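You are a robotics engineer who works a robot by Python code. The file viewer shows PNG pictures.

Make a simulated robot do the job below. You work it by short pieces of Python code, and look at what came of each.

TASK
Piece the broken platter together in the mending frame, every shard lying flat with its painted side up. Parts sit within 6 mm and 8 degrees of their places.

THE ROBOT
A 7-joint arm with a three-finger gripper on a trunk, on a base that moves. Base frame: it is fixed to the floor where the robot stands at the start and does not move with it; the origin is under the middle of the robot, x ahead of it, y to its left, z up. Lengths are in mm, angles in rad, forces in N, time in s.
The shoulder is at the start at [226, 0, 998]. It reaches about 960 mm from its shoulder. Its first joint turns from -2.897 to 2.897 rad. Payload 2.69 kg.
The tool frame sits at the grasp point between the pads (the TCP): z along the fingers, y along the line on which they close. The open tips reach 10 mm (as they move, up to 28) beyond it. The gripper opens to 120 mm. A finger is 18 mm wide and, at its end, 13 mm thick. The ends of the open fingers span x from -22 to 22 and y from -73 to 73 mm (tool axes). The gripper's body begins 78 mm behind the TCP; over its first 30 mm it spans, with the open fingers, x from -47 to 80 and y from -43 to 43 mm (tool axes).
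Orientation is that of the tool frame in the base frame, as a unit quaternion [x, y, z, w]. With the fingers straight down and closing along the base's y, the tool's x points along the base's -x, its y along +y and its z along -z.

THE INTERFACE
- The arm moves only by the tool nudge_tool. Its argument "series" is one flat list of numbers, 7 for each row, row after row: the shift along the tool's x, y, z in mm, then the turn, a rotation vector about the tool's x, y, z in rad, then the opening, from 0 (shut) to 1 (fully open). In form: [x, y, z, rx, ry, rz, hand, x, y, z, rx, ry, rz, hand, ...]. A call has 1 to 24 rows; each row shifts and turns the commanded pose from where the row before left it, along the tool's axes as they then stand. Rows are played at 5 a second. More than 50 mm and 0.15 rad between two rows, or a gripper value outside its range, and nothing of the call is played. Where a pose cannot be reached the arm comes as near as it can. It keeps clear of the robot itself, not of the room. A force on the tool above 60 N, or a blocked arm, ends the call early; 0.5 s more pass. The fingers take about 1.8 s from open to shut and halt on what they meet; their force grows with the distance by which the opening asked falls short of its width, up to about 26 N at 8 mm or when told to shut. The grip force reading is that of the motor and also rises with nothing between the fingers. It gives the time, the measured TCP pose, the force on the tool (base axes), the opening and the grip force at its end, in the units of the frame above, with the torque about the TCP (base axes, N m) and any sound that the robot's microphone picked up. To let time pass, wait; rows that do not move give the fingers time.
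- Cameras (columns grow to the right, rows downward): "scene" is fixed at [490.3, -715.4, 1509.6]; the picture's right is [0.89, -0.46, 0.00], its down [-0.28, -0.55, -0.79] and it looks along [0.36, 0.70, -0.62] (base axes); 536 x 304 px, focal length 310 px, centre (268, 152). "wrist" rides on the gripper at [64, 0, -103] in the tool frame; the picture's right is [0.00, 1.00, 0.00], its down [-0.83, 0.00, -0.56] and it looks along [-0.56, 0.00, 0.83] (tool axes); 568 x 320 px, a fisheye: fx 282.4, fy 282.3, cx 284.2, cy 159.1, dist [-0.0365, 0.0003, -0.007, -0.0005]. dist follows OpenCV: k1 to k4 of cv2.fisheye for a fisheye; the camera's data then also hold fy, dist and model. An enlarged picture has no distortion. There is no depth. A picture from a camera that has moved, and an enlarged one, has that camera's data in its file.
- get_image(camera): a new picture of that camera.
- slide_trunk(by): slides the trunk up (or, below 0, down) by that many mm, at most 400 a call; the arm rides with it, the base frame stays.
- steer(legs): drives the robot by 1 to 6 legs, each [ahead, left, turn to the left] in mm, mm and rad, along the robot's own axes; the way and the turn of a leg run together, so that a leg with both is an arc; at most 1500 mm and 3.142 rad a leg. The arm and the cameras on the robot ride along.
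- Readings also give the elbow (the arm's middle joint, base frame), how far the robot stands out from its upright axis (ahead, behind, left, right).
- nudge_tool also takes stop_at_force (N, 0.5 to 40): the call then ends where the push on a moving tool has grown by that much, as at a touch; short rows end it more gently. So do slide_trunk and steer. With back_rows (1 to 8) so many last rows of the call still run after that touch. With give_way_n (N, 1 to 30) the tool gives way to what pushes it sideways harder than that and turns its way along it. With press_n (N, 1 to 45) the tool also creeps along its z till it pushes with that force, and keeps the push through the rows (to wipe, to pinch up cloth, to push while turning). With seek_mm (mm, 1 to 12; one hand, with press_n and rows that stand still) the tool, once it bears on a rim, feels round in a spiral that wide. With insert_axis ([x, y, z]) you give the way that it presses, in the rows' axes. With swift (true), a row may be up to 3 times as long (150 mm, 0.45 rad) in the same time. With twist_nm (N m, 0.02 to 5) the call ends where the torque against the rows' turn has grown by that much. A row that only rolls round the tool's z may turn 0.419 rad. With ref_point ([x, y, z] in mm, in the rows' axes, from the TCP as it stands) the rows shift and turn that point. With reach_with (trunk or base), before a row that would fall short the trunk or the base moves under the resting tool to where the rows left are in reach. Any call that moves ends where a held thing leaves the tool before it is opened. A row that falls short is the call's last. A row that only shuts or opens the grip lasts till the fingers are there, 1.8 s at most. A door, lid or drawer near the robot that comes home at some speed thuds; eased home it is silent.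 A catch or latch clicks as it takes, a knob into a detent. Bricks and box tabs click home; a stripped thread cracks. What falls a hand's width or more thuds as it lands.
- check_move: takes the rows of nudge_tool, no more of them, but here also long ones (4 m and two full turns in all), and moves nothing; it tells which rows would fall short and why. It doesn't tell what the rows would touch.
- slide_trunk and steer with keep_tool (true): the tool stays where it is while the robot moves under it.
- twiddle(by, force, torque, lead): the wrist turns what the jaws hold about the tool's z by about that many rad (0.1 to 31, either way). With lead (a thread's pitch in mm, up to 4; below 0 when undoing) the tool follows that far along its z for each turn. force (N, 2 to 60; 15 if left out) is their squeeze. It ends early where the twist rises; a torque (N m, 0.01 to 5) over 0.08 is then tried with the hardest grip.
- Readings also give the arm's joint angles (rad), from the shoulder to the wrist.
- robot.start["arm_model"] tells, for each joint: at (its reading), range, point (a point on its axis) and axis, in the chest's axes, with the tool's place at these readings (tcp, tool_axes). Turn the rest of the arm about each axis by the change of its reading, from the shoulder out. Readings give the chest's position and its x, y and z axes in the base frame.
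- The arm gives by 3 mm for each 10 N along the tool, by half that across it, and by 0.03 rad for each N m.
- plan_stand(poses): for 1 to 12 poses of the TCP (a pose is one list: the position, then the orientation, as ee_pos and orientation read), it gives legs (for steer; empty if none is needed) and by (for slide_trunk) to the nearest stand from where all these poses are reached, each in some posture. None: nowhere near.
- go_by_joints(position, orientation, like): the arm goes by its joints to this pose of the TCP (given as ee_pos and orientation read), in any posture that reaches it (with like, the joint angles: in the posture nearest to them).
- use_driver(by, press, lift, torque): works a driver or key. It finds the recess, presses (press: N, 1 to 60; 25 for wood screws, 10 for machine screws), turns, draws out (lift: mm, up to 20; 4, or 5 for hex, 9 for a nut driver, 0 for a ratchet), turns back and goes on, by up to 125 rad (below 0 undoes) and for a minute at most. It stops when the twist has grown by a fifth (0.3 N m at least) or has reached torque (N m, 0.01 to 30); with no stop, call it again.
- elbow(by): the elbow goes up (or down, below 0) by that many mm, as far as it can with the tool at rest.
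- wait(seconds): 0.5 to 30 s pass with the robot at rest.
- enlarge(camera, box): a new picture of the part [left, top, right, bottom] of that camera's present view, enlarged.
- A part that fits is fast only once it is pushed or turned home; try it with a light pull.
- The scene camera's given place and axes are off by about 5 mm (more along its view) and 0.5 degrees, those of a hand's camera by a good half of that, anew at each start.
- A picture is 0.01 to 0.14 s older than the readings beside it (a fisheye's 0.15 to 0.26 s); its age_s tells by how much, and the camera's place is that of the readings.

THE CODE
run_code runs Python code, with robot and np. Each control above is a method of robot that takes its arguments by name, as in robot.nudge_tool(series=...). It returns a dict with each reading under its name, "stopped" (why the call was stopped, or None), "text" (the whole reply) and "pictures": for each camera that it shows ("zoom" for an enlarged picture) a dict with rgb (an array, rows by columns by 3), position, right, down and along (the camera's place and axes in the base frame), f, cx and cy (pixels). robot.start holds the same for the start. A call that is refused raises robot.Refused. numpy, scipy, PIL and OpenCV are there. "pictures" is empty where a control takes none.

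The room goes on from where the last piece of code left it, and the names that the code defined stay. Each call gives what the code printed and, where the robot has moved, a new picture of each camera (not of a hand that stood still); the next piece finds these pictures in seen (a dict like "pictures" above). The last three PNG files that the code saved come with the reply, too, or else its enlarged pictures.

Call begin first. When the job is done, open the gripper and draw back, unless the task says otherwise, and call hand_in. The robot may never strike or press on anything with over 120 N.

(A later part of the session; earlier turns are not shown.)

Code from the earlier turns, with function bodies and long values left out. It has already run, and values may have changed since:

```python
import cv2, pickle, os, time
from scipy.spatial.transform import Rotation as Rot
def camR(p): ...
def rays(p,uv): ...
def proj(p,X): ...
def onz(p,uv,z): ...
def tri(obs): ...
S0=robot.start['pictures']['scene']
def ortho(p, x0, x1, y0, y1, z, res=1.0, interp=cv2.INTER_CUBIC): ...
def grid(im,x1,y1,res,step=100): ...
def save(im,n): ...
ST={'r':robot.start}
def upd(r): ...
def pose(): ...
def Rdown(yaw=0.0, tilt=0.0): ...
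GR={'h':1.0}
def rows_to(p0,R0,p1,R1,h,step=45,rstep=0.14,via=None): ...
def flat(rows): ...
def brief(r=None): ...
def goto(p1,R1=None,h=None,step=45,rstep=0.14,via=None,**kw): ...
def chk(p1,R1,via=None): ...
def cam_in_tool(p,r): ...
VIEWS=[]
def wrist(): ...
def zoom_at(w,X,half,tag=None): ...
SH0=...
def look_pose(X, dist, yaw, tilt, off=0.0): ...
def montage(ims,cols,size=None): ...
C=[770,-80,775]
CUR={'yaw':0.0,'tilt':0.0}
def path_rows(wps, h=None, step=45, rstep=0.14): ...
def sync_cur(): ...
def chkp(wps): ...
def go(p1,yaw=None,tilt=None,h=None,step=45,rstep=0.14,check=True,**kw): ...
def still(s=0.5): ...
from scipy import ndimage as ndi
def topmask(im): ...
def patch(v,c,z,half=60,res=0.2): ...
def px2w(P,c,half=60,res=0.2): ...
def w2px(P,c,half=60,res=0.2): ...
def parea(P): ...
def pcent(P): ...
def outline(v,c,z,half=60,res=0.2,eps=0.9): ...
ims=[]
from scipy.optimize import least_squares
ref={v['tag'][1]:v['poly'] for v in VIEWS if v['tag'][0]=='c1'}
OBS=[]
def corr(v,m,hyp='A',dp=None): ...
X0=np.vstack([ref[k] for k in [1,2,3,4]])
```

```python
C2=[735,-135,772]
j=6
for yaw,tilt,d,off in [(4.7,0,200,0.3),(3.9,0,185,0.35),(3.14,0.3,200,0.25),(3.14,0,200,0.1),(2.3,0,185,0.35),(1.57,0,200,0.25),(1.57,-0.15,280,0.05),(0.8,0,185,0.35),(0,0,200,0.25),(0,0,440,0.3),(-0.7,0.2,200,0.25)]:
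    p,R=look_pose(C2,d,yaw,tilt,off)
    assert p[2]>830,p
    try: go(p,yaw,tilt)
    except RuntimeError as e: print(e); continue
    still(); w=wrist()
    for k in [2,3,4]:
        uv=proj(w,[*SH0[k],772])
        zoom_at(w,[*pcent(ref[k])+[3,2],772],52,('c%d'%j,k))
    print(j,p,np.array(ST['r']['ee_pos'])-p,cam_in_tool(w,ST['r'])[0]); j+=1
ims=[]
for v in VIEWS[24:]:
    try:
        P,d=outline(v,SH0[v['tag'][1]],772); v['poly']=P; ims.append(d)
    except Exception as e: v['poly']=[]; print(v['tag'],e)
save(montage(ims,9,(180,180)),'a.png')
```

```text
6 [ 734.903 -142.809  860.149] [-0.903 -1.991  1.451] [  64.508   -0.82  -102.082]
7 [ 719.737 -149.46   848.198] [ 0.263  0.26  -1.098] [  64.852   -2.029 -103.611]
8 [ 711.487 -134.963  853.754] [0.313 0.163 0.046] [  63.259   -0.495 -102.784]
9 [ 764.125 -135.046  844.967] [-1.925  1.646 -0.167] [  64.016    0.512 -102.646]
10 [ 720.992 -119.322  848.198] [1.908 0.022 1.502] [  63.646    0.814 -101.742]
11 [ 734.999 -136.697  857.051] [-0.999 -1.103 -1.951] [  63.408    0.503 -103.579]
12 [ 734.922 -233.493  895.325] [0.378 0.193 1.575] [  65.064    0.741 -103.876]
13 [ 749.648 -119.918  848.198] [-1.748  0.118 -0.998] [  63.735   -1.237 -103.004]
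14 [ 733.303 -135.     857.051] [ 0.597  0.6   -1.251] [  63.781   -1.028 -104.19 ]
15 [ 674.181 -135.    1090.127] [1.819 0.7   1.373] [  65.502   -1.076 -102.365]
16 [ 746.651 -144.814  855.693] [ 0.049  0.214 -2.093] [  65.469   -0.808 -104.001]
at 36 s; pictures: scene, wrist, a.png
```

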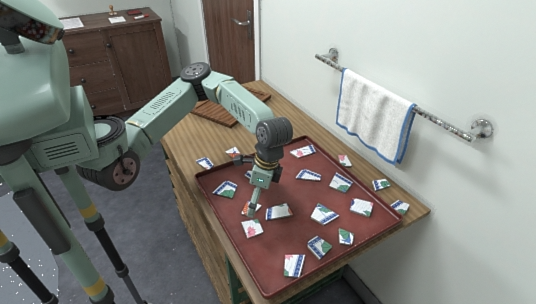

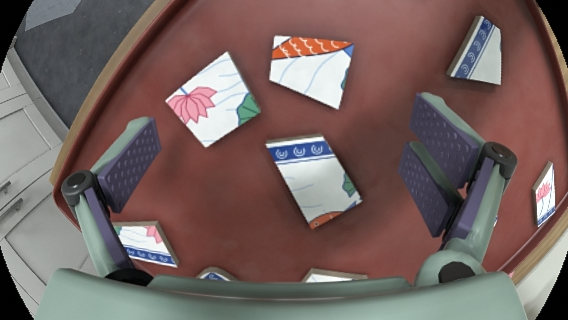

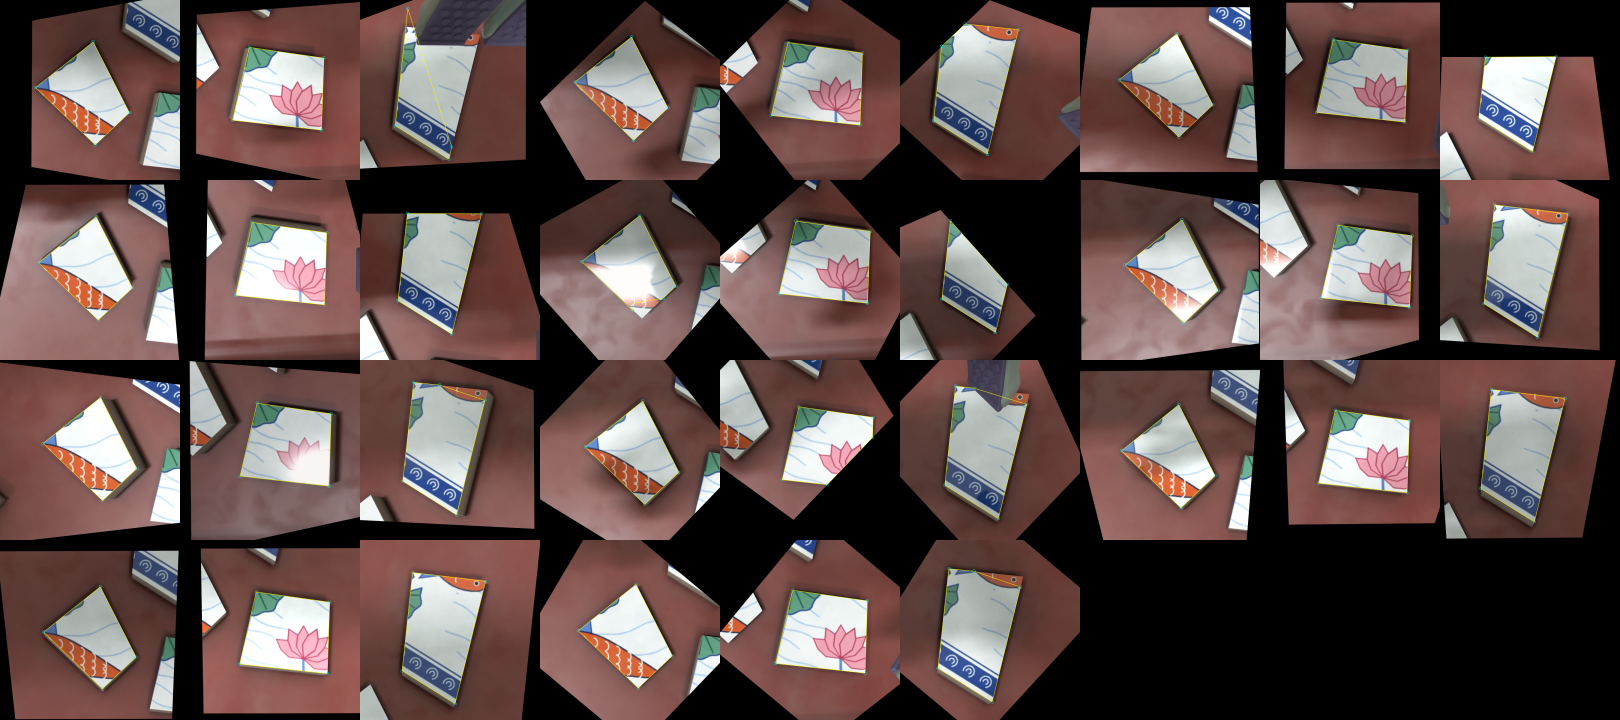

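```python
OBS=[]
for n,v in enumerate(VIEWS):
    if len(v['poly'])!=4: continue
    k=v['tag'][1]; P=v['poly']; z=775 if n<24 else 772
    if abs(parea(P)/parea(ref[k])-1)>0.05: continue
    for j,q in enumerate(ref[k]):
        i=np.argmin(np.linalg.norm(P-pcent(P)+pcent(ref[k])-q,axis=1))
        OBS.append((v,(k-1)*4+j,proj(v,[*P[i],z])))
tags=sorted(set(o[0]['tag'][0] for o in OBS),key=lambda s:int(s[1:]))
SOL={}
for hyp in 'AB':
    def res(x):
        m=x[:6]; z=x[6]; X=x[7:].reshape(-1,2); out=[]; cache={}
        for v,i,uv in OBS:
            if id(v) not in cache: cache[id(v)]=corr(v,m,hyp)
            out.append(onz(cache[id(v)],uv,z)[0,:2]-X[i])
        return np.r_[np.ravel(out),m[:3]*0.1]
    s=least_squares(res,np.r_[np.zeros(6),772,X0.ravel()],x_scale=np.r_[1,1,1,.003,.003,.003,np.ones(33)],loss='soft_l1',f_scale=1.0)
    r=s.fun[:-3].reshape(-1,2); print(hyp,s.x[:7],np.degrees(s.x[3:6]),'rms',r.std()); SOL[hyp]=s.x
    for t in tags:
        sel=[o[0]['tag'][0]==t for o in OBS]; print(t,r[sel].mean(0),r[sel].std(0))
```

```text
A [  0.929   3.04    3.066  -0.002   0.001  -0.002 773.425] [-0.12   0.033 -0.14 ] rms 0.6899161011389137
c0 [0.173 0.559] [0.113 0.203]
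c1 [-0.352 -0.866] [0.239 0.176]
c2 [0.163 0.22 ] [0.293 0.216]
c3 [-0.712  0.894] [0.138 0.094]
c4 [ 0.201 -1.425] [0.124 0.143]
c5 [ 1.515 -0.545] [0.186 0.166]
c6 [-0.183 -0.103] [0.068 0.084]
c7 [0.422 0.984] [0.148 0.142]
c8 [ 0.82  -0.296] [0.139 0.2  ]
c9 [-0.398  0.189] [0.085 0.06 ]
c10 [0.258 0.528] [0.089 0.125]
c11 [-0.613  0.327] [0.165 0.163]
c12 [0.77  0.289] [0.196 0.209]
c13 [ 0.795 -0.15 ] [0.029 0.057]
c14 [0.045 0.308] [0.145 0.145]
c15 [-1.383 -0.46 ] [0.147 0.162]
c16 [-0.061 -0.261] [0.078 0.148]
B [  0.185   1.87    4.899  -0.003  -0.001  -0.004 771.225] [-0.167 -0.05  -0.225] rms 0.8196560264898187
c0 [0.222 0.025] [0.168 0.25 ]
c1 [ 1.447 -0.672] [0.199 0.161]
c2 [-0.612 -0.754] [0.201 0.13 ]
c3 [-0.458  0.799] [0.21  0.192]
c4 [-0.12   0.631] [0.253 0.257]
c5 [1.688 0.032] [0.215 0.109]
c6 [-0.38  -0.989] [0.191 0.311]
c7 [ 0.566 -0.769] [0.148 0.179]
c8 [ 1.58  -0.644] [0.133 0.189]
c9 [-1.086  0.894] [0.102 0.145]
c10 [0.409 0.609] [0.17  0.185]
c11 [-0.349 -0.796] [0.191 0.229]
c12 [1.279 0.875] [0.195 0.116]
c13 [-0.581  0.035] [0.036 0.052]
c14 [-1.342  0.805] [0.288 0.232]
c15 [-0.557  0.379] [0.145 0.12 ]
c16 [ 0.102 -0.385] [0.112 0.127]
at 36 s; pictures: none, as the robot has not moved
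```

```python
CT=np.mean([Rot.from_quat(v['quat']).as_matrix().T@(v['position']-v['ee']) for v in {v['t']:v for v in VIEWS}.values()],0); print(CT)
def corr(v,m=None,hyp=None):
    m=MOUNT if m is None else m
    o=dict(v); Rc=camR(v); U,_,Vt=np.linalg.svd(Rc); Rc=U@Vt
    R=Rot.from_quat(v['quat']).as_matrix()
    pos=0.5*(v['position']+v['ee']+R@CT)+Rc.T@m[:3]
    Rc=Rot.from_rotvec(m[3:6]).as_matrix()@Rc
    o['position']=pos; o['right'],o['down'],o['along']=Rc
    return o
s=least_squares(res,np.r_[np.zeros(6),772,X0.ravel()],x_scale=np.r_[1,1,1,.003,.003,.003,np.ones(33)],loss='soft_l1',f_scale=1.0)
r=s.fun[:-3].reshape(-1,2); print(s.x[:7],np.degrees(s.x[3:6]),'rms',r.std()); MOUNT=s.x[:6].copy(); ZT=s.x[6]
for t in tags:
    sel=[o[0]['tag'][0]==t for o in OBS]; print(t,r[sel].mean(0),r[sel].std(0))
v=corr(VIEWS[-1]); R=Rot.from_quat(v['quat']).as_matrix()
print(CT+R.T@camR(v).T@MOUNT[:3])
RCT=Rot.from_matrix([camR(corr(v))@Rot.from_quat(v['quat']).as_matrix() for v in VIEWS]).mean().as_matrix(); print(RCT)
PCT=CT+RCT.T@MOUNT[:3]
```

```text
[  64.416   -0.189 -103.161]
[  0.71    2.394   4.503  -0.002   0.     -0.004 771.989] [-0.141  0.015 -0.201] rms 0.6173500896859292
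c0 [0.163 0.31 ] [0.15  0.207]
c1 [ 0.468 -0.764] [0.207 0.169]
c2 [-0.185 -0.268] [0.234 0.162]
c3 [-0.546  0.967] [0.172 0.13 ]
c4 [-0.004 -0.302] [0.173 0.163]
c5 [ 1.534 -0.209] [0.201 0.131]
c6 [-0.269 -0.554] [0.094 0.194]
c7 [0.496 0.103] [0.145 0.152]
c8 [ 1.29  -0.449] [0.101 0.172]
c9 [-0.741  0.575] [0.051 0.078]
c10 [0.332 0.604] [0.076 0.104]
c11 [-0.469 -0.187] [0.172 0.191]
c12 [1.086 0.665] [0.187 0.159]
c13 [ 0.116 -0.017] [0.026 0.048]
c14 [-0.616  0.584] [0.182 0.168]
c15 [-0.927 -0.086] [0.121 0.128]
c16 [-0.005 -0.276] [0.078 0.077]
[  59.93     0.531 -100.739]
[[ 0.002  1.    -0.002]
 [-0.832  0.    -0.554]
 [-0.554  0.002  0.832]]
at 36 s; pictures: none, as the robot has not moved
```

```python
def onx(p,uv,x):
    d=rays(p,uv); t=(x-p['position'][0])/d[:,0]; return p['position']+d*t[:,None]
print(onx(S0,[(333,55),(482,129)],1235)); print(onx(S0,[(318,57),(470,138),(338,123),(400,163)],1165))
SV={}
def survey(ks,X,d,yaw,tilt,off,zs=None,half=58):
    p,R=look_pose(X,d,yaw,tilt,off); go(p,yaw,tilt); still(); w=wrist()
    for k in ks:
        v=zoom_at(w,[*SH0[k],772],half,('s',k))
        if v is not None: SV.setdefault(k,[]).append(v)
    return w
go([760,-200,950],0,0)
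w1=survey([5,6,7,8,3,4],[830,-280,772],340,0,0,0.2)
w2=survey([7,8,9,10,11,17,18,19],[1060,-200,772],360,0,0,0.1)
w3=survey([10,11,12,17,15],[1040,-20,772],350,0,0,0.15)
w4=survey([15,16,12],[980,200,772],330,0,0,0.25)
w5=survey([13,14,0,1],[740,100,772],330,0,0.1,0.25)
save(montage([w1['rgb'],w2['rgb'],w3['rgb'],w4['rgb'],w5['rgb']],2),'a.png')
ims=[]
for k in sorted(SV):
    for v in SV[k]:
        try: P,d=outline(corr(v),SH0[k],772); v['poly']=P
        except Exception as e: d=patch(corr(v),SH0[k],772); v['poly']=[]
        cv2.putText(d,str(k),(10,60),0,2,(255,255,0),3); ims.append(d)
save(montage(ims,7,(230,230)),'b.png')
```

```text
[[1235.     185.277 1080.166]
 [1235.    -401.127 1093.932]]
[[1165.     183.376 1085.491]
 [1165.    -416.53  1100.052]
 [1165.      21.891  891.631]
 [1165.    -269.815  916.621]]
at 47 s; pictures: scene, wrist, a.png, b.png
```

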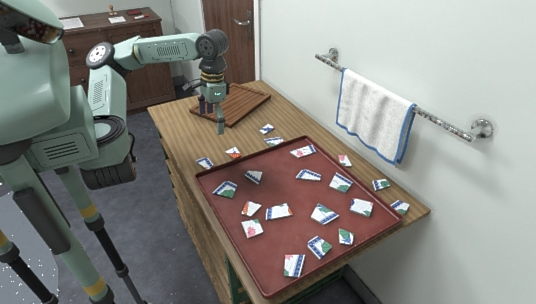

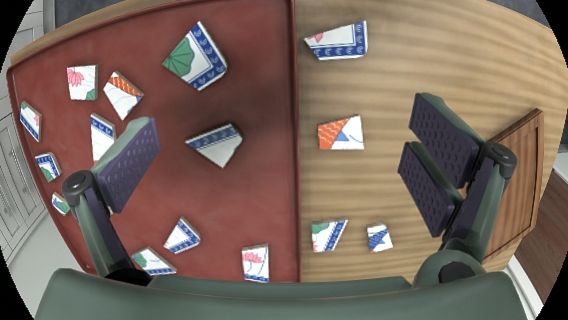

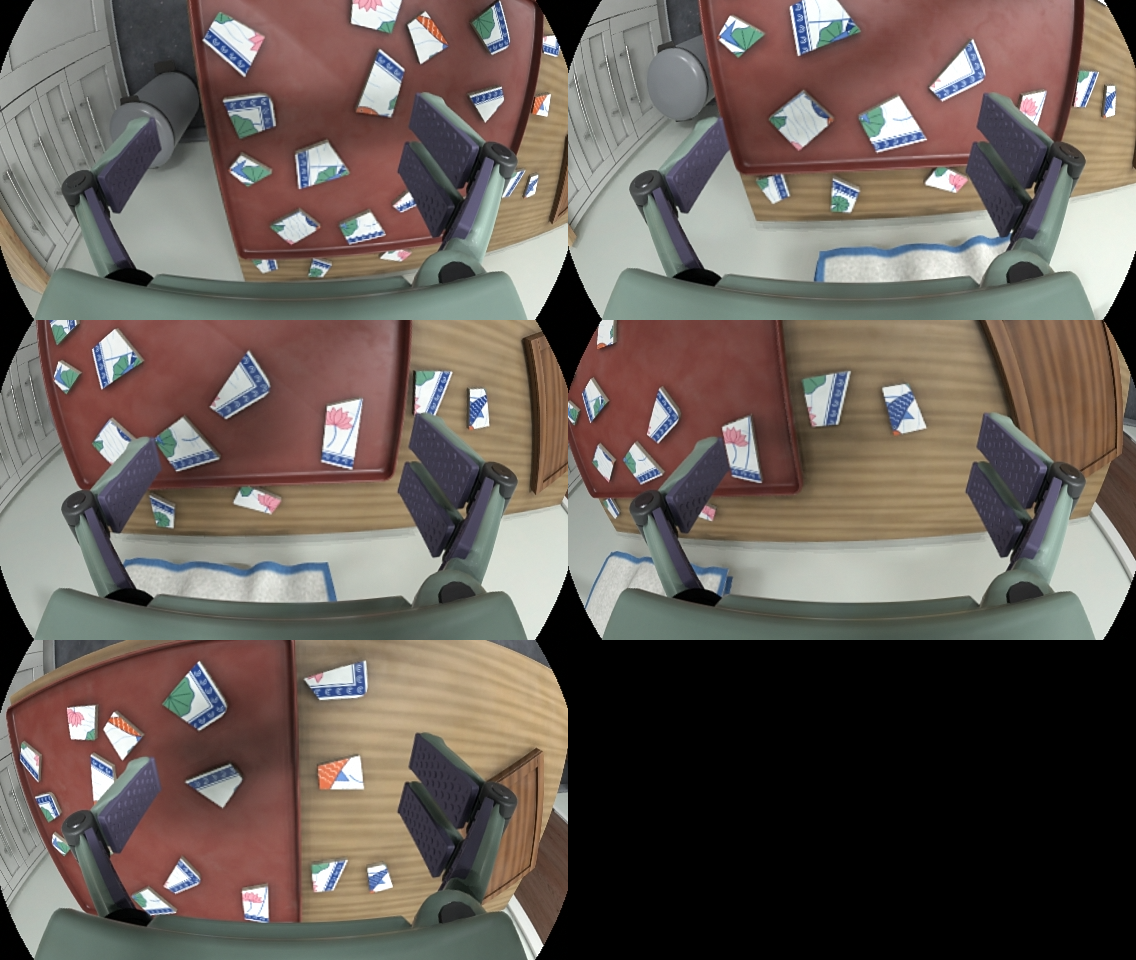

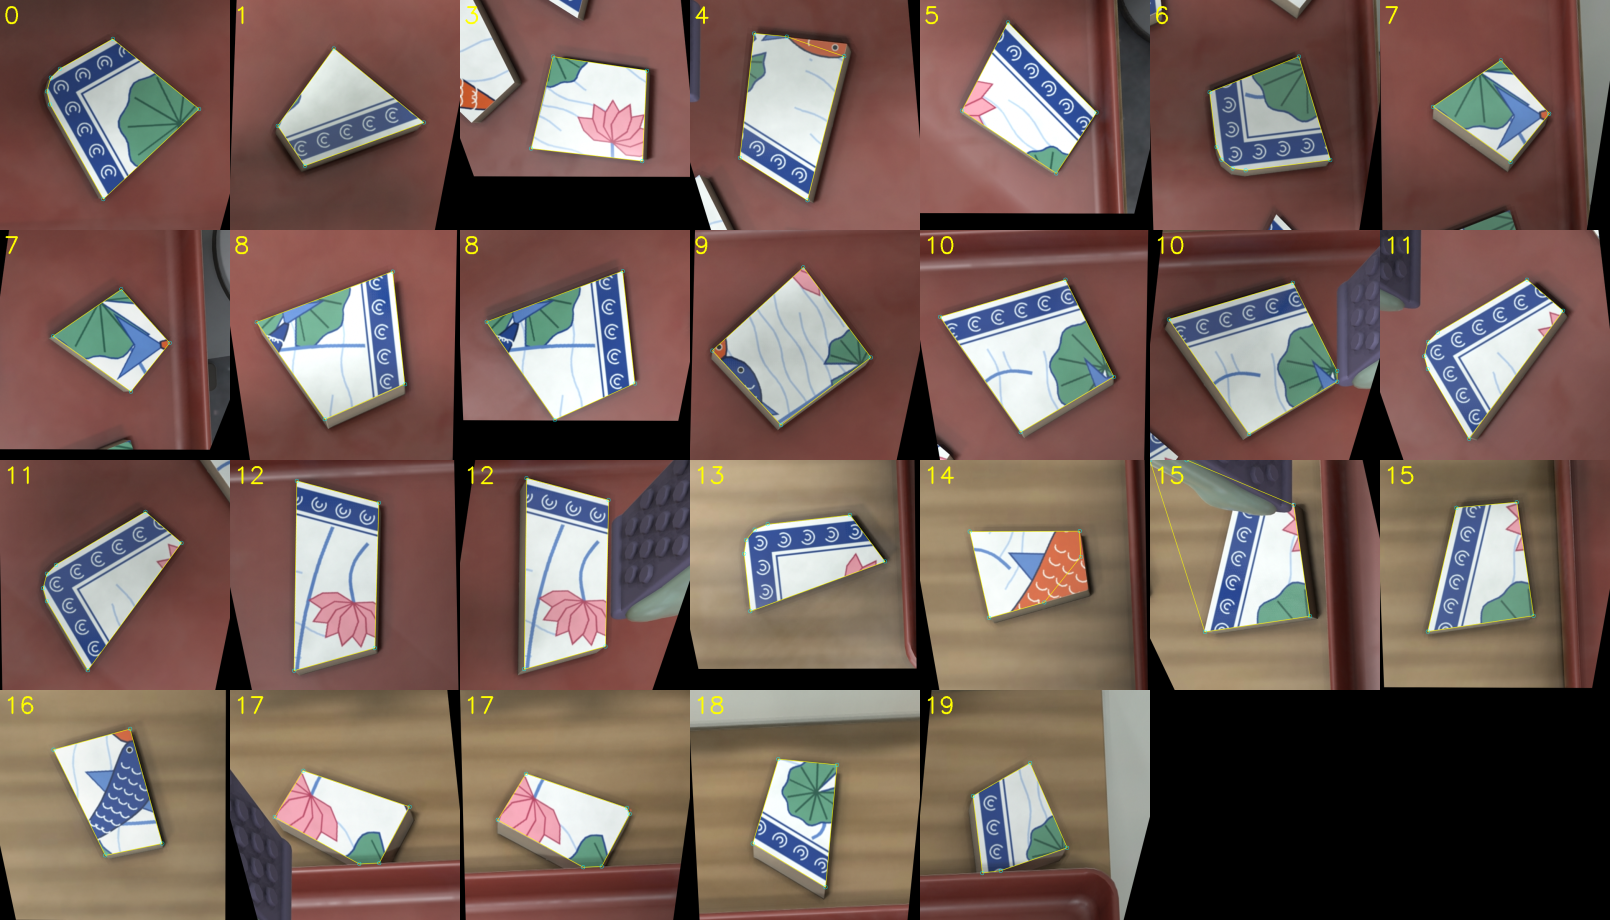

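```python
def drive(legs,**kw):
    r=upd(robot.steer(legs=legs,**kw)); sync_cur()
    if r['stopped']: print('STOPPED',r['stopped'])
    return r
drive([[0,330,0]]); brief()
FV=[]
def fview(X,d,yaw,tilt,off,pts,half):
    p,R=look_pose(X,d,yaw,tilt,off); go(p,yaw,tilt); still(); w=wrist()
    vs=[zoom_at(w,X,190,('F',))]+[zoom_at(w,[*q,772],half,('f',i)) for i,q in enumerate(pts)]
    FV.append(vs); return w
FC=[(765,550),(865,365),(1110,515),(1020,700)]
w=fview([930,535,772],400,0.5,0.1,0.2,FC,45)
save(grid(ortho(corr(FV[0][0]),720,1170,300,780,772,0.5),1170,780,0.5,50),'a.png')
save(montage([v['rgb'] for v in FV[0][1:]],2),'b.png')
```

```text
pos [714.5, 425.5, 984.2] F [0.0, 0.1, -0.1] w 120.0 gf 0.1 q [-1.456, 1.894, 1.091, 2.136, 0.962, 1.848, 2.307] base [176.6, 324.1, 0.003] stopped None
at 52 s; pictures: scene, wrist, a.png, b.png
```

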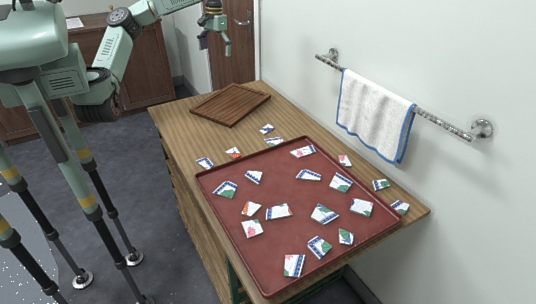

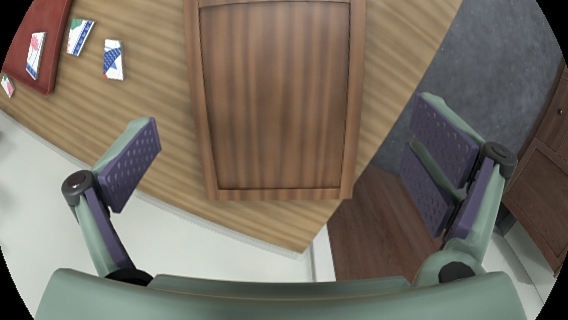

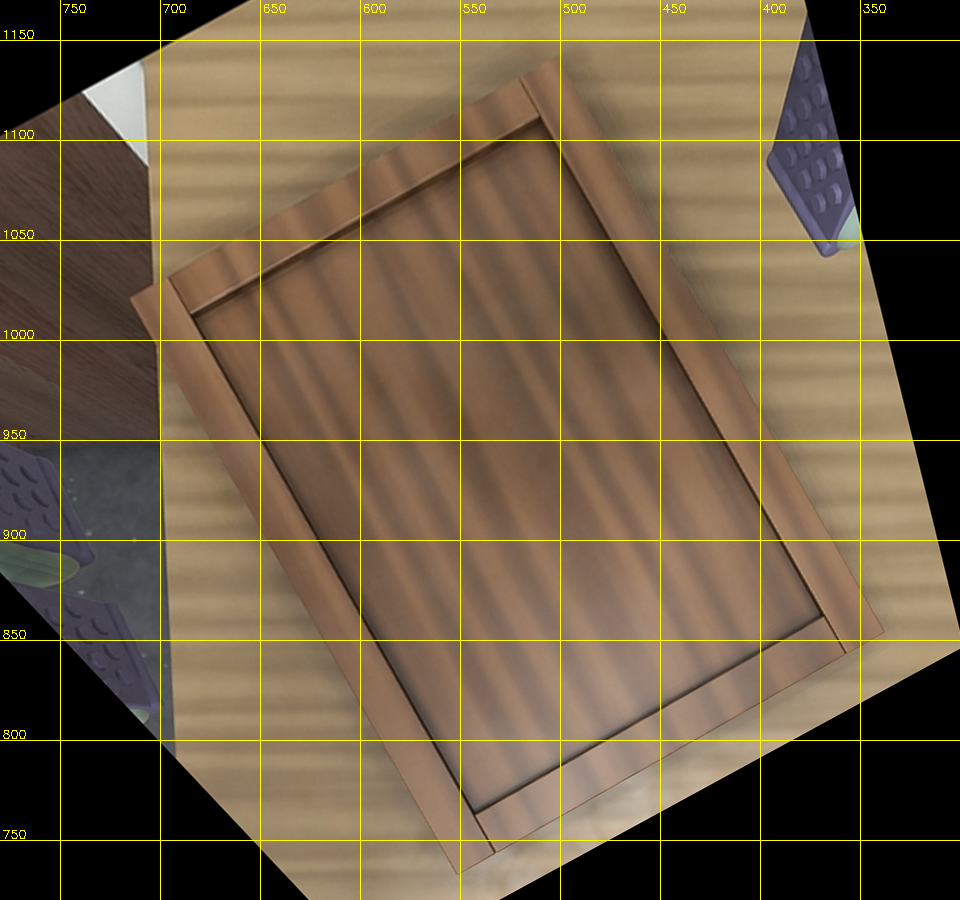

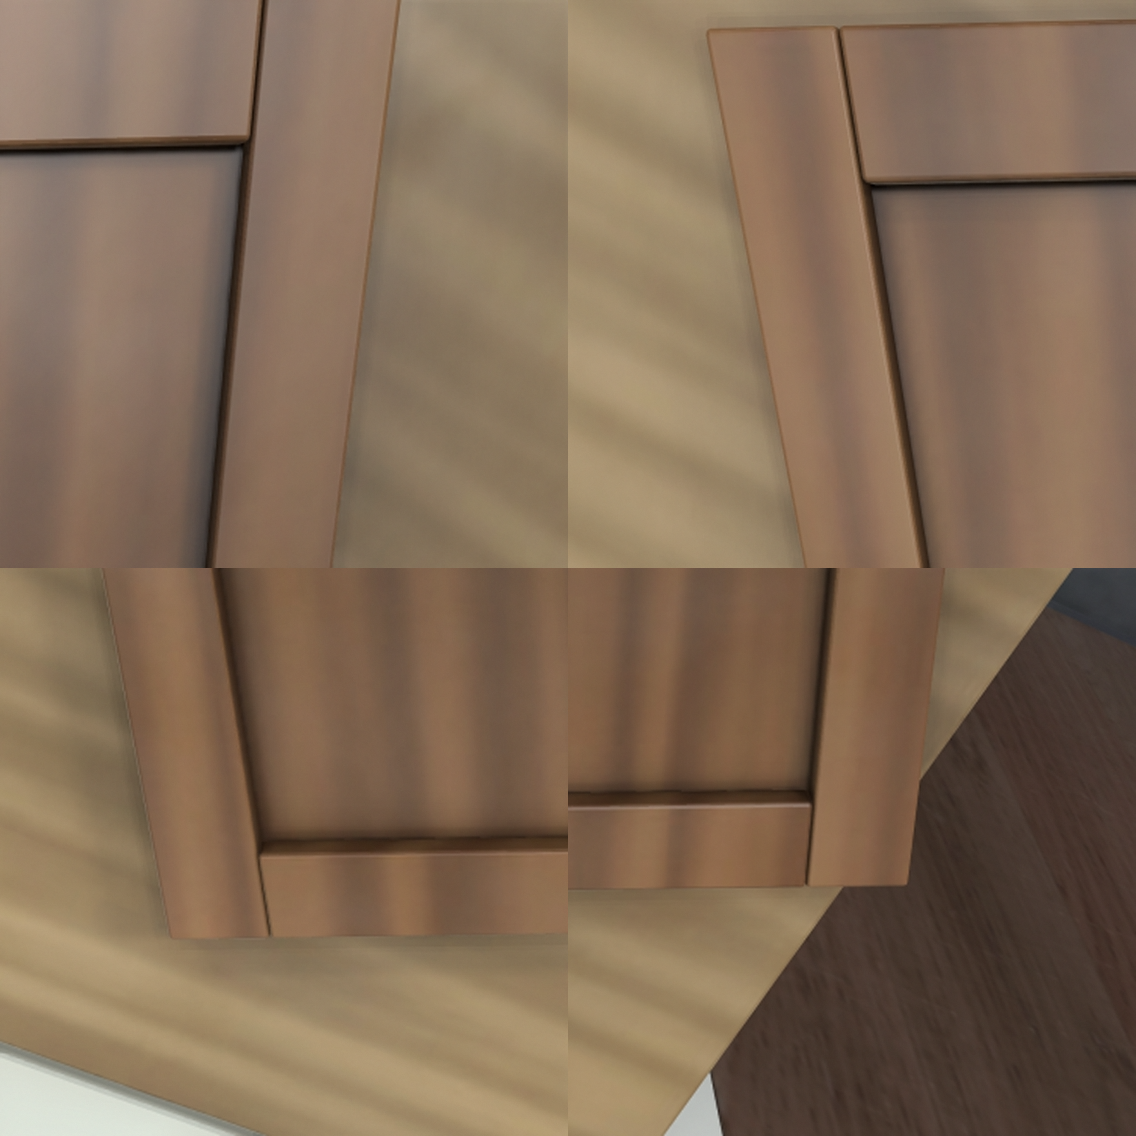

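```python
FC=[(763,543),(862,368),(1110,510),(1012,684)]
for args in [([930,535,772],370,2.07,0.2,0.2),([930,535,772],400,3.64,0.35,0.1)]:
    try: w=fview(*args,FC,40)
    except RuntimeError as e: print(e)
ims=[]
for vs in FV:
    for i,v in enumerate(vs[1:]):
        ims.append(patch(corr(v),FC[i],772,35,0.2) if v is not None else np.zeros((350,350,3),np.uint8))
save(montage(ims,4),'a.png')
```

```text
at 59 s; pictures: scene, wrist, a.png
```

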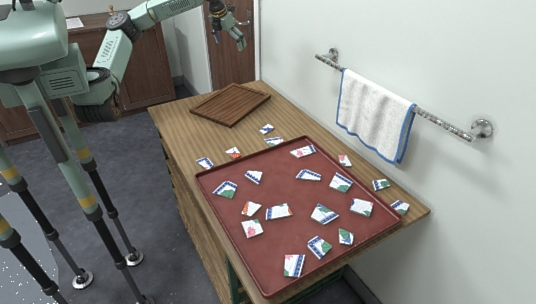

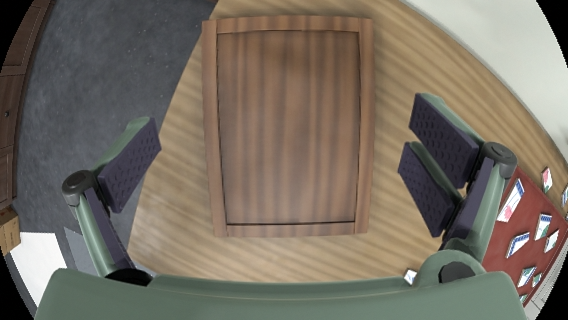

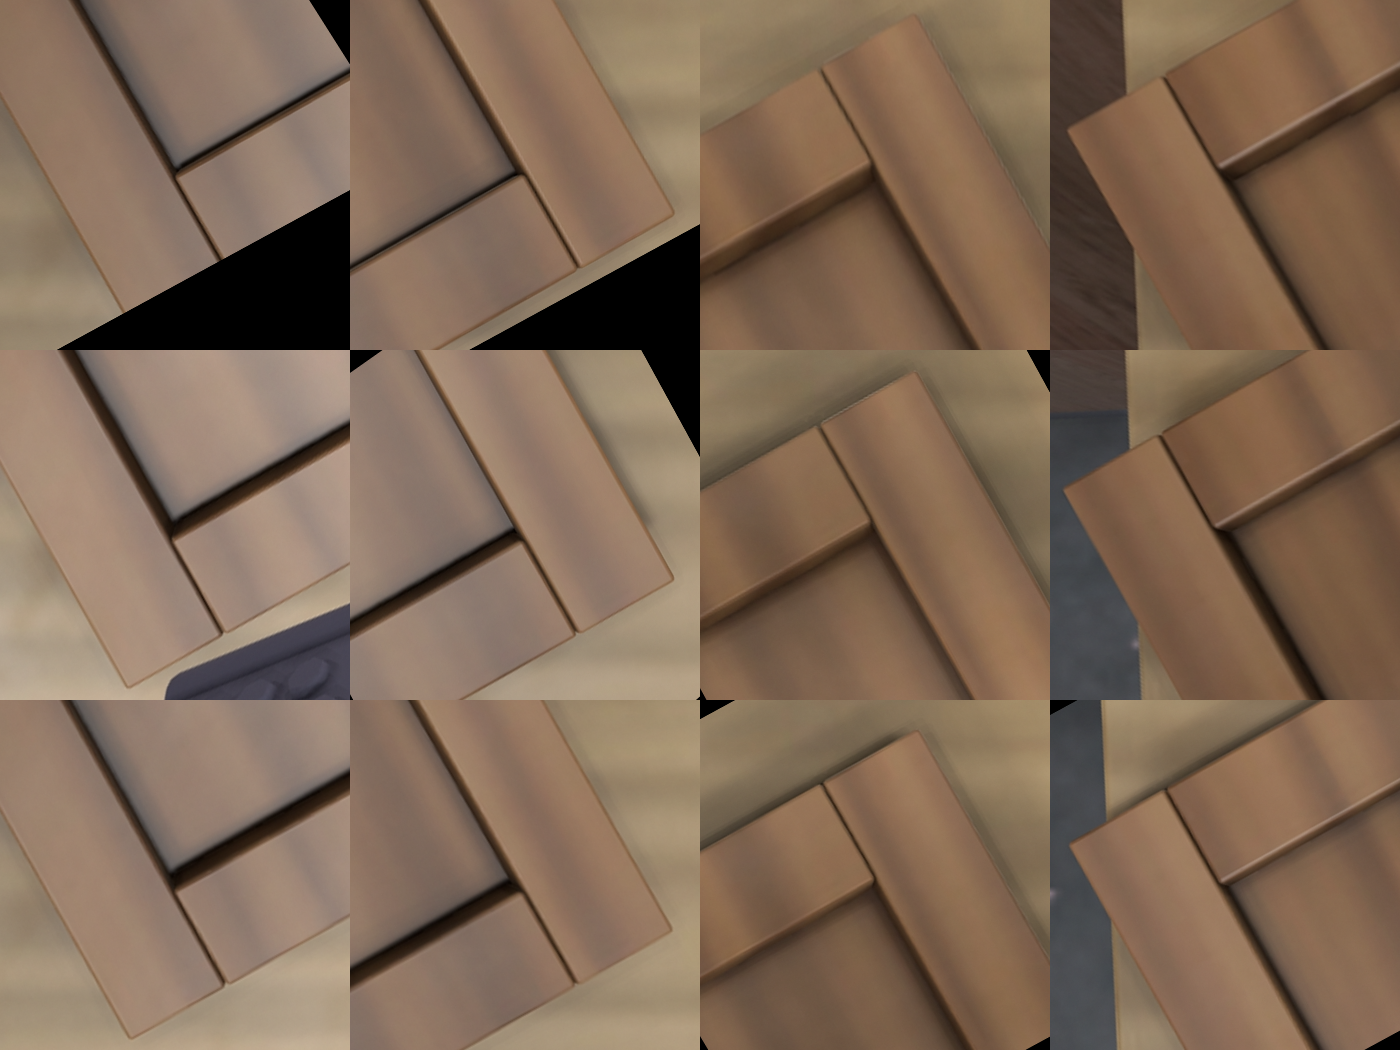

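```python
# picked pixels in the montage: outer corner, joint end, inner top corner
pk={0:{'o':[None,(128,688),(131,1039)],'j':[None,(223,634),(225,988)],'i':[(176,177),(172,540),(174,891)]},
1:{'o':[(675,215),(675,580),(673,931)],'j':[(581,268),(579,633),(578,984)],'i':[(524,174),(522,539),(523,890)]},
2:{'o':[(916,14),(916,371),(918,730)],'j':[(822,68),(821,424),(823,783)],'i':[(873,164),(873,522),(876,878)]},
3:{'o':[(1067,131),(1063,489),(1069,845)],'j':[(1164,76),(1160,434),(1165,789)],'i':[(1219,171),(1216,529),(1221,885)]}}
FP={}
for i in pk:
    for n,L in pk[i].items():
        obs=[]
        for j,q in enumerate(L):
            if q is None: continue
            v=corr(FV[j][i+1]); X=px2w(np.array([q[0]-350*i,q[1]-350*j],float),FC[i],35,0.2)[0]
            obs.append((v,proj(v,[*X,772])))
        X,e=tri(obs); FP[i,n]=X; print(i,n,X,np.round(e,2))
for n in 'oi':
    print([round(np.linalg.norm(FP[i,n][:2]-FP[(i+1)%4,n][:2]),1) for i in range(4)])
print([corr(f[0])['position'] for f in FV])
```

```text
0 o [731.963 551.866 774.617] [0.1 0.1]
0 j [741.825 533.151 773.689] [0.35 0.35]
0 i [763.116 542.685 777.308] [0.84 0.13 0.83]
1 o [853.168 341.082 778.654] [0.68 0.45 1.03]
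1 j [842.732 359.71  778.561] [0.84 0.29 1.06]
1 i [861.258 370.894 778.861] [0.72 0.2  0.85]
2 o [1137.48   501.707  777.471] [0.27 0.6  0.86]
2 j [1127.258  520.386  776.95 ] [0.35 0.6  0.9 ]
2 i [1108.047  510.127  777.357] [0.21 0.37 0.58]
3 o [1017.894  712.559  777.7  ] [0.43 0.39 0.64]
3 j [1028.917  693.742  777.258] [0.49 0.28 0.62]
3 i [1010.053  682.645  777.511] [0.39 0.39 0.68]
[np.float64(243.1), np.float64(326.5), np.float64(242.4), np.float64(328.0)]
[np.float64(197.8), np.float64(283.4), np.float64(198.4), np.float64(283.8)]
[array([ 831.894,  482.188, 1151.768]), array([ 961.9  ,  478.588, 1131.049]), array([ 974.898,  560.478, 1162.52 ])]
at 59 s; pictures: none, as the robot has not moved
```

```python
def topmask(im):
    f=cv2.GaussianBlur(im,(0,0),0.8).astype(float)+1; R,G,B=f[...,0],f[...,1],f[...,2]
    white=(B/R>0.90)&(G/R>0.92)&(G>115)
    blue=(B>R*1.25)&(B>G*1.05)&(B>45)&(G>R*1.05)
    green=(G>R*1.18)&(G>50)
    pink=(R>165)&(B>G*1.05)&(B>110)
    pink2=(R>140)&(B>G*1.2)
    orange=(R>135)&(B<0.40*R)&(G<0.60*R)&(G>B*1.22)
    return (white|blue|green|pink|pink2|orange)
pickv={7:1,8:0,10:0,11:1,12:0,15:1,17:1}
SV[2]=[v for v in VIEWS if v['tag']==('c1',2)]; SV[3]=[v for v in VIEWS if v['tag']==('c1',3)]; SV[4]=[v for v in VIEWS if v['tag']==('c1',4)]
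SHD={}; ims=[]
for k in range(20):
    v=corr(SV[k][pickv.get(k,0)]); z=772 if k<13 else 769
    P,d=outline(v,SH0[k],z)
    SHD[k]={'P':P,'v':v,'z':z}
    L=np.linalg.norm(np.roll(P,-1,0)-P,axis=1)
    for i in range(len(P)):
        m=w2px((P[i]+P[(i+1)%len(P)])/2,SH0[k])[0]; cv2.putText(d,'%d:%.0f'%(i,L[i]),(int(m[0])-40,int(m[1])+10),0,1.1,(0,0,0),6); cv2.putText(d,'%d:%.0f'%(i,L[i]),(int(m[0])-40,int(m[1])+10),0,1.1,(0,255,255),2)
    cv2.putText(d,str(k),(10,60),0,2,(255,255,0),3); ims.append(d)
    print(k,pcent(P),round(parea(P)),np.round(L,1))
save(montage(ims,5,(330,330)),'a.png')
```

```text
0 [701.682  -0.021] 3516 [ 6.6  7.3  7.  56.7 68.6 58.  31.7]
1 [811.39   16.803] 2324 [49.9 25.2 66.  60.9]
2 [ 738.798 -111.49 ] 2098 [54.5 30.9 52.6 48.8]
3 [ 712.008 -180.614] 2615 [59.  47.5 49.6 49.4]
4 [ 809.063 -163.146] 3288 [41.7 84.4 49.1 65.6]
5 [ 756.666 -336.624] 2759 [59.2 38.1 65.9 52. ]
6 [ 847.315 -321.463] 2605 [28.9  7.1  7.3  7.1 44.5 56.4 50.1]
7 [ 932.776 -330.563] 1616 [49.9 32.5 37.6 43.3]
8 [ 925.043 -233.653] 3553 [62.  45.5 59.1 75.8]
9 [1048.102 -263.209] 3428 [52.8 58.8 58.8 64.4]
10 [1057.    -148.346] 3972 [73.5 56.5 56.6 68.3]
11 [981.105 -65.836] 2876 [ 6.7  7.8  7.  42.  82.5 24.9 54.2]
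12 [1040.018   55.672] 3713 [99.1 43.7 75.9 44.3]
13 [684.683 166.302] 2348 [43.9  7.4  7.1  7.2 30.6 75.5 30.5]
14 [800.302 174.646] 2119 [46.7 53.8 30.1 58. ]
15 [973.777 171.025] 2722 [67.1 56.5 60.5 31.8]
16 [988.212 262.326] 2232 [62.1 30.7 62.6 41.8]
17 [1144.422  -55.379] 1966 [51.4  9.9 33.9 58.8 28.5]
18 [1176.545 -212.211] 2016 [44.7 64.9 31.  46.5]
19 [1158.469 -315.614] 1817 [40.7  8.3 38.5 48.8 34.7]
at 59 s; pictures: a.png
```

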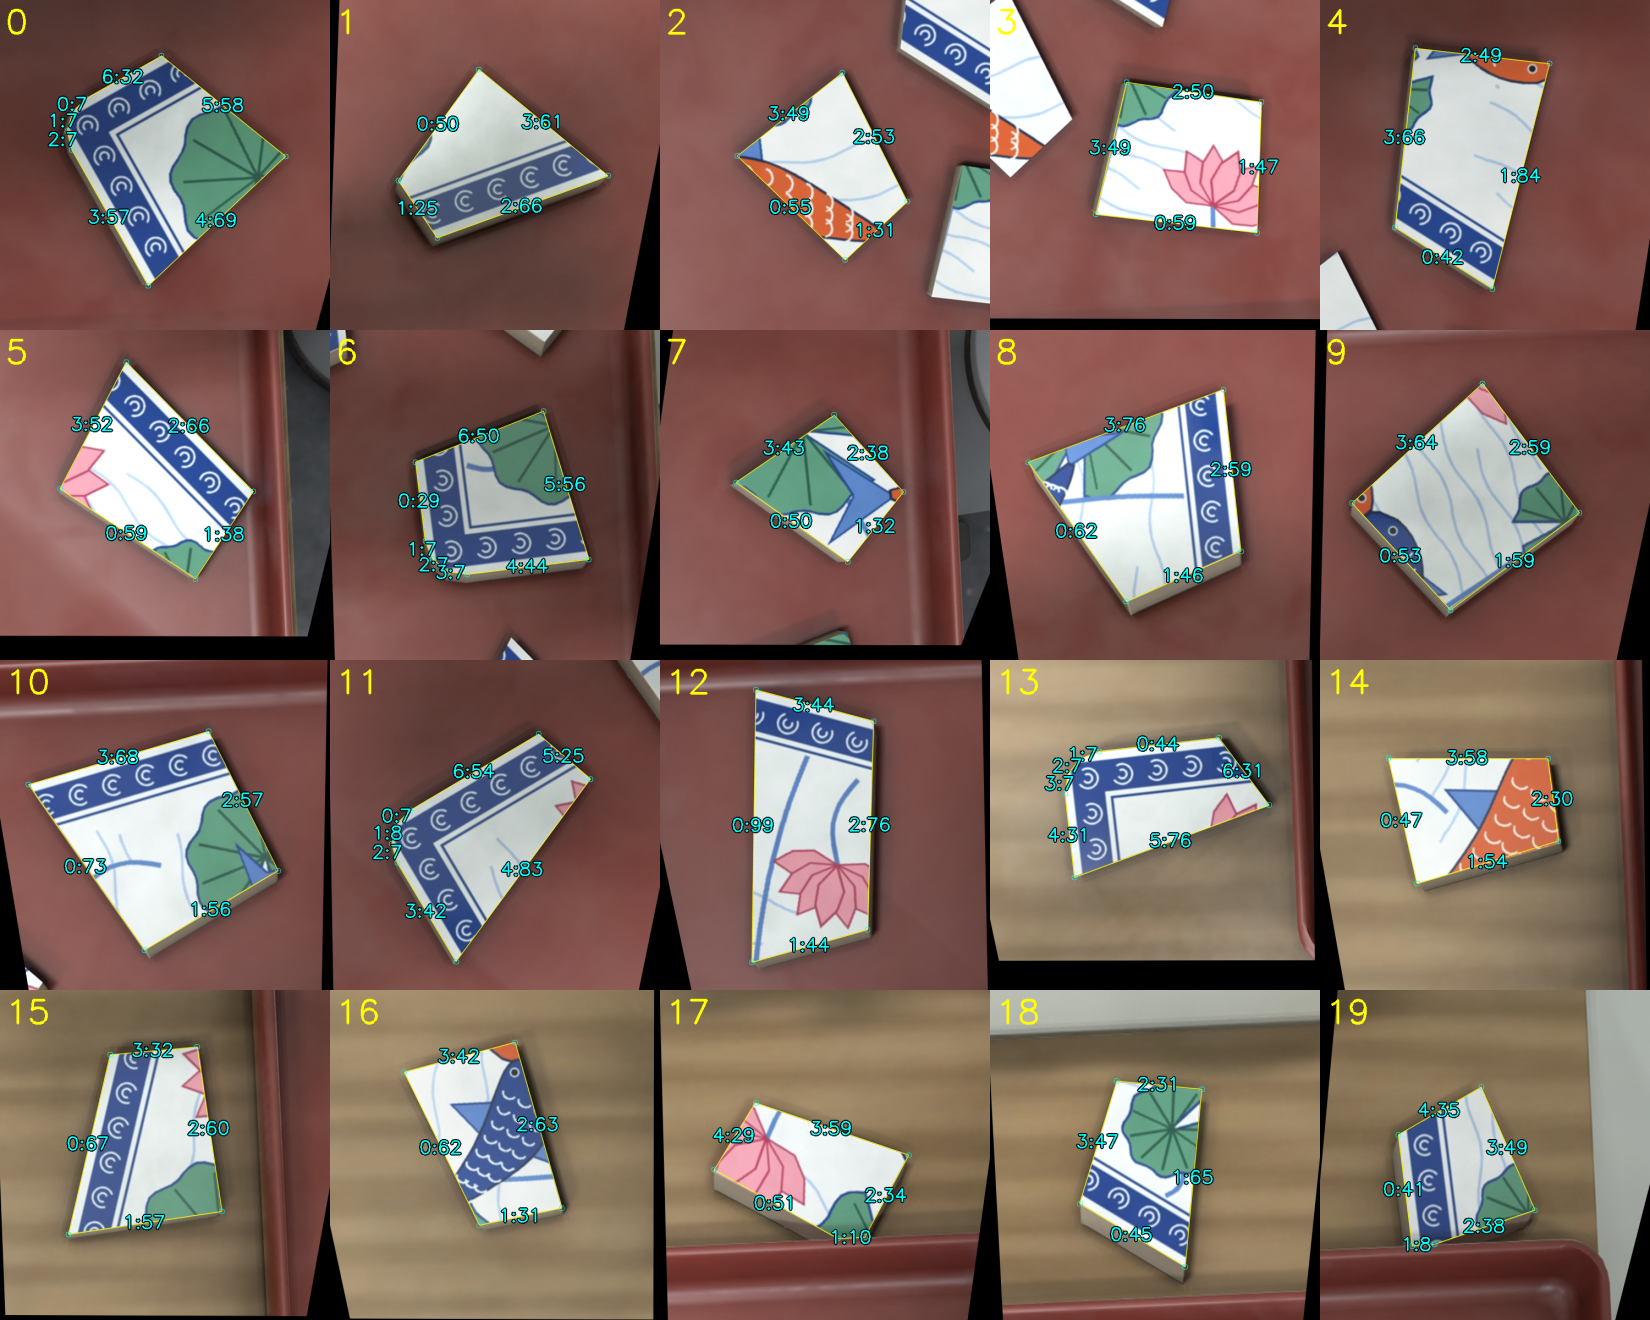

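```python
def line_x(a,b,c,d):
    t=np.linalg.solve(np.array([b-a,c-d]).T,c-a)[0]; return a+(b-a)*t
for k in (17,19):
    P=SHD[k]['P']; X=line_x(P[0],P[1],P[2],P[3]); SHD[k]['P']=np.array([P[0],X,P[3],P[4]])
outer={0:[0,1,2,3,6],1:[2],4:[0],5:[2],6:[0,1,2,3,4],8:[2],10:[3],11:[0,1,2,3,6],12:[3],13:[0,1,2,3,4],15:[0],18:[0],19:[0]}
def sample(k,Q):
    s=SHD[k]; uv=proj(s['v'],np.c_[Q,np.full(len(Q),s['z'])]).astype(np.float32)
    return cv2.remap(s['v']['rgb'],uv[None,:,0],uv[None,:,1],cv2.INTER_LINEAR)[0].astype(float)
for k in SHD:
    P=SHD[k]['P']; c=pcent(P); Q=np.array([c+(p-c)*f*np.random.rand() for p in P for f in np.ones(200)])
    Q=np.array([np.random.dirichlet(np.ones(len(P))*0.4)@P for _ in range(2000)])
    SHD[k]['wh']=np.percentile(sample(k,Q),88,axis=0)
E={}
for k in SHD:
    P=SHD[k]['P']
    for i in range(len(P)):
        if i in outer.get(k,[]): continue
        a,b=P[i],P[(i+1)%len(P)]; L=np.linalg.norm(b-a); t=(b-a)/L; n=np.array([-t[1],t[0]])
        Q=a+np.linspace(0.04,0.96,60)[:,None]*(b-a)+n*0.9
        E[k,i]=(L,ndi.gaussian_filter1d(np.minimum(sample(k,Q)/SHD[k]['wh'],1),1.2,axis=0))
for e,(L,c) in E.items():
    cand=sorted((np.abs(c-c2[::-1]).mean()+0.01*abs(L-L2),f,L2) for f,(L2,c2) in E.items() if f[0]!=e[0] and abs(L-L2)<4)
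    print(e,round(L,1),[(f,round(float(L2),1),round(float(s),3)) for s,f,L2 in cand[:3]])
```

```text
(0, 4) 68.6 [((4, 3), 65.6, 0.199), ((18, 1), 64.9, 0.289)]
(0, 5) 58.0 [((6, 5), 56.4, 0.103), ((15, 1), 56.5, 0.105), ((9, 1), 58.8, 0.164)]
(1, 0) 49.9 [((2, 2), 52.6, 0.126), ((14, 0), 46.7, 0.128), ((7, 0), 49.9, 0.132)]
(1, 1) 25.2 [((11, 5), 24.9, 0.26), ((17, 3), 28.5, 0.278)]
(1, 3) 60.9 [((16, 0), 62.1, 0.093), ((5, 0), 59.2, 0.156), ((17, 0), 59.9, 0.171)]
(2, 0) 54.5 [((14, 1), 53.8, 0.099), ((10, 1), 56.5, 0.306), ((15, 1), 56.5, 0.33)]
(2, 1) 30.9 [((16, 1), 30.7, 0.206), ((15, 3), 31.8, 0.234), ((13, 6), 30.5, 0.247)]
(2, 2) 52.6 [((1, 0), 49.9, 0.126), ((5, 3), 52.0, 0.211), ((3, 2), 49.6, 0.214)]
(2, 3) 48.8 [((3, 1), 47.5, 0.242), ((7, 0), 49.9, 0.263), ((3, 3), 49.4, 0.275)]
(3, 0) 59.0 [((17, 2), 58.8, 0.049), ((14, 3), 58.0, 0.141), ((1, 3), 60.9, 0.194)]
(3, 1) 47.5 [((14, 0), 46.7, 0.132), ((18, 3), 46.5, 0.141), ((12, 1), 43.7, 0.152)]
(3, 2) 49.6 [((19, 2), 48.8, 0.049), ((7, 0), 49.9, 0.057), ((5, 3), 52.0, 0.18)]
(3, 3) 49.4 [((18, 3), 46.5, 0.106), ((1, 0), 49.9, 0.157), ((8, 1), 45.5, 0.172)]
(4, 1) 84.4 [((11, 4), 82.5, 0.176)]
(4, 2) 49.1 [((19, 1), 46.9, 0.274), ((6, 6), 50.1, 0.285), ((9, 0), 52.8, 0.306)]
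(4, 3) 65.6 [((18, 1), 64.9, 0.066), ((0, 4), 68.6, 0.199), ((8, 0), 62.0, 0.269)]
(5, 0) 59.2 [((9, 2), 58.8, 0.099), ((8, 0), 62.0, 0.115), ((15, 2), 60.5, 0.119)]
(5, 1) 38.1 [((7, 2), 37.6, 0.21), ((17, 1), 39.1, 0.25), ((16, 3), 41.8, 0.315)]
(5, 3) 52.0 [((3, 2), 49.6, 0.18), ((1, 0), 49.9, 0.197), ((2, 2), 52.6, 0.211)]
(6, 5) 56.4 [((10, 2), 56.6, 0.054), ((0, 5), 58.0, 0.103), ((9, 1), 58.8, 0.183)]
(6, 6) 50.1 [((19, 1), 46.9, 0.215), ((3, 2), 49.6, 0.219), ((5, 3), 52.0, 0.232)]
(7, 0) 49.9 [((3, 2), 49.6, 0.057), ((18, 3), 46.5, 0.121), ((1, 0), 49.9, 0.132)]
(7, 1) 32.5 [((16, 1), 30.7, 0.109), ((15, 3), 31.8, 0.257), ((2, 1), 30.9, 0.266)]
(7, 2) 37.6 [((17, 1), 39.1, 0.142), ((5, 1), 38.1, 0.21), ((19, 3), 34.7, 0.403)]
(7, 3) 43.3 [((19, 1), 46.9, 0.197), ((8, 1), 45.5, 0.28), ((18, 3), 46.5, 0.394)]
(8, 0) 62.0 [((16, 0), 62.1, 0.093), ((5, 0), 59.2, 0.115), ((9, 3), 64.4, 0.168)]
(8, 1) 45.5 [((3, 3), 49.4, 0.172), ((19, 2), 48.8, 0.174), ((3, 1), 47.5, 0.248)]
(8, 3) 75.8 [((13, 5), 75.5, 0.262), ((12, 2), 75.9, 0.28), ((10, 0), 73.5, 0.291)]
(9, 0) 52.8 [((6, 5), 56.4, 0.255), ((10, 2), 56.6, 0.273), ((15, 1), 56.5, 0.276)]
(9, 1) 58.8 [((10, 2), 56.6, 0.136), ((0, 5), 58.0, 0.164), ((6, 5), 56.4, 0.183)]
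(9, 2) 58.8 [((5, 0), 59.2, 0.099), ((17, 0), 59.9, 0.12), ((16, 0), 62.1, 0.165)]
(9, 3) 64.4 [((8, 0), 62.0, 0.168), ((16, 0), 62.1, 0.213), ((1, 3), 60.9, 0.223)]
(10, 0) 73.5 [((12, 2), 75.9, 0.139), ((13, 5), 75.5, 0.192), ((8, 3), 75.8, 0.291)]
(10, 1) 56.5 [((9, 2), 58.8, 0.194), ((0, 5), 58.0, 0.21), ((14, 3), 58.0, 0.231)]
(10, 2) 56.6 [((6, 5), 56.4, 0.054), ((9, 1), 58.8, 0.136), ((15, 1), 56.5, 0.137)]
(11, 4) 82.5 [((4, 1), 84.4, 0.176)]
(11, 5) 24.9 [((1, 1), 25.2, 0.26), ((17, 3), 28.5, 0.289)]
(12, 0) 99.1 []
(12, 1) 43.7 [((14, 0), 46.7, 0.083), ((16, 3), 41.8, 0.143), ((3, 1), 47.5, 0.152)]
(12, 2) 75.9 [((13, 5), 75.5, 0.067), ((10, 0), 73.5, 0.139), ((8, 3), 75.8, 0.28)]
(13, 5) 75.5 [((12, 2), 75.9, 0.067), ((10, 0), 73.5, 0.192), ((8, 3), 75.8, 0.262)]
(13, 6) 30.5 [((18, 2), 31.0, 0.169), ((2, 1), 30.9, 0.247), ((17, 3), 28.5, 0.288)]
(14, 0) 46.7 [((12, 1), 43.7, 0.083), ((1, 0), 49.9, 0.128), ((3, 1), 47.5, 0.132)]
(14, 1) 53.8 [((2, 0), 54.5, 0.099), ((9, 0), 52.8, 0.277), ((7, 0), 49.9, 0.287)]
(14, 2) 30.1 [((17, 3), 28.5, 0.209), ((18, 2), 31.0, 0.325), ((15, 3), 31.8, 0.331)]
(14, 3) 58.0 [((17, 2), 58.8, 0.132), ((3, 0), 59.0, 0.141), ((5, 0), 59.2, 0.17)]
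(15, 1) 56.5 [((0, 5), 58.0, 0.105), ((10, 2), 56.6, 0.137), ((9, 2), 58.8, 0.173)]
(15, 2) 60.5 [((17, 0), 59.9, 0.055), ((5, 0), 59.2, 0.119), ((16, 0), 62.1, 0.176)]
(15, 3) 31.8 [((18, 2), 31.0, 0.148), ((17, 3), 28.5, 0.23), ((2, 1), 30.9, 0.234)]
(16, 0) 62.1 [((8, 0), 62.0, 0.093), ((1, 3), 60.9, 0.093), ((9, 2), 58.8, 0.165)]
(16, 1) 30.7 [((7, 1), 32.5, 0.109), ((2, 1), 30.9, 0.206), ((15, 3), 31.8, 0.252)]
(16, 2) 62.6 [((1, 3), 60.9, 0.26), ((18, 1), 64.9, 0.298), ((9, 1), 58.8, 0.301)]
(16, 3) 41.8 [((12, 1), 43.7, 0.143), ((8, 1), 45.5, 0.263), ((5, 1), 38.1, 0.315)]
(17, 0) 59.9 [((15, 2), 60.5, 0.055), ((9, 2), 58.8, 0.12), ((1, 3), 60.9, 0.171)]
(17, 1) 39.1 [((7, 2), 37.6, 0.142), ((5, 1), 38.1, 0.25), ((16, 3), 41.8, 0.324)]
(17, 2) 58.8 [((3, 0), 59.0, 0.049), ((14, 3), 58.0, 0.132), ((16, 0), 62.1, 0.176)]
(17, 3) 28.5 [((14, 2), 30.1, 0.209), ((15, 3), 31.8, 0.23), ((16, 1), 30.7, 0.258)]
(18, 1) 64.9 [((4, 3), 65.6, 0.066), ((8, 0), 62.0, 0.245), ((16, 0), 62.1, 0.259)]
(18, 2) 31.0 [((15, 3), 31.8, 0.148), ((13, 6), 30.5, 0.169), ((19, 3), 34.7, 0.191)]
(18, 3) 46.5 [((3, 3), 49.4, 0.106), ((19, 2), 48.8, 0.106), ((7, 0), 49.9, 0.121)]
(19, 1) 46.9 [((7, 3), 43.3, 0.197), ((6, 6), 50.1, 0.215), ((8, 1), 45.5, 0.253)]
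(19, 2) 48.8 [((3, 2), 49.6, 0.049), ((18, 3), 46.5, 0.106), ((1, 0), 49.9, 0.141)]
(19, 3) 34.7 [((18, 2), 31.0, 0.191), ((2, 1), 30.9, 0.255), ((7, 1), 32.5, 0.318)]
at 59 s; pictures: none, as the robot has not moved
```

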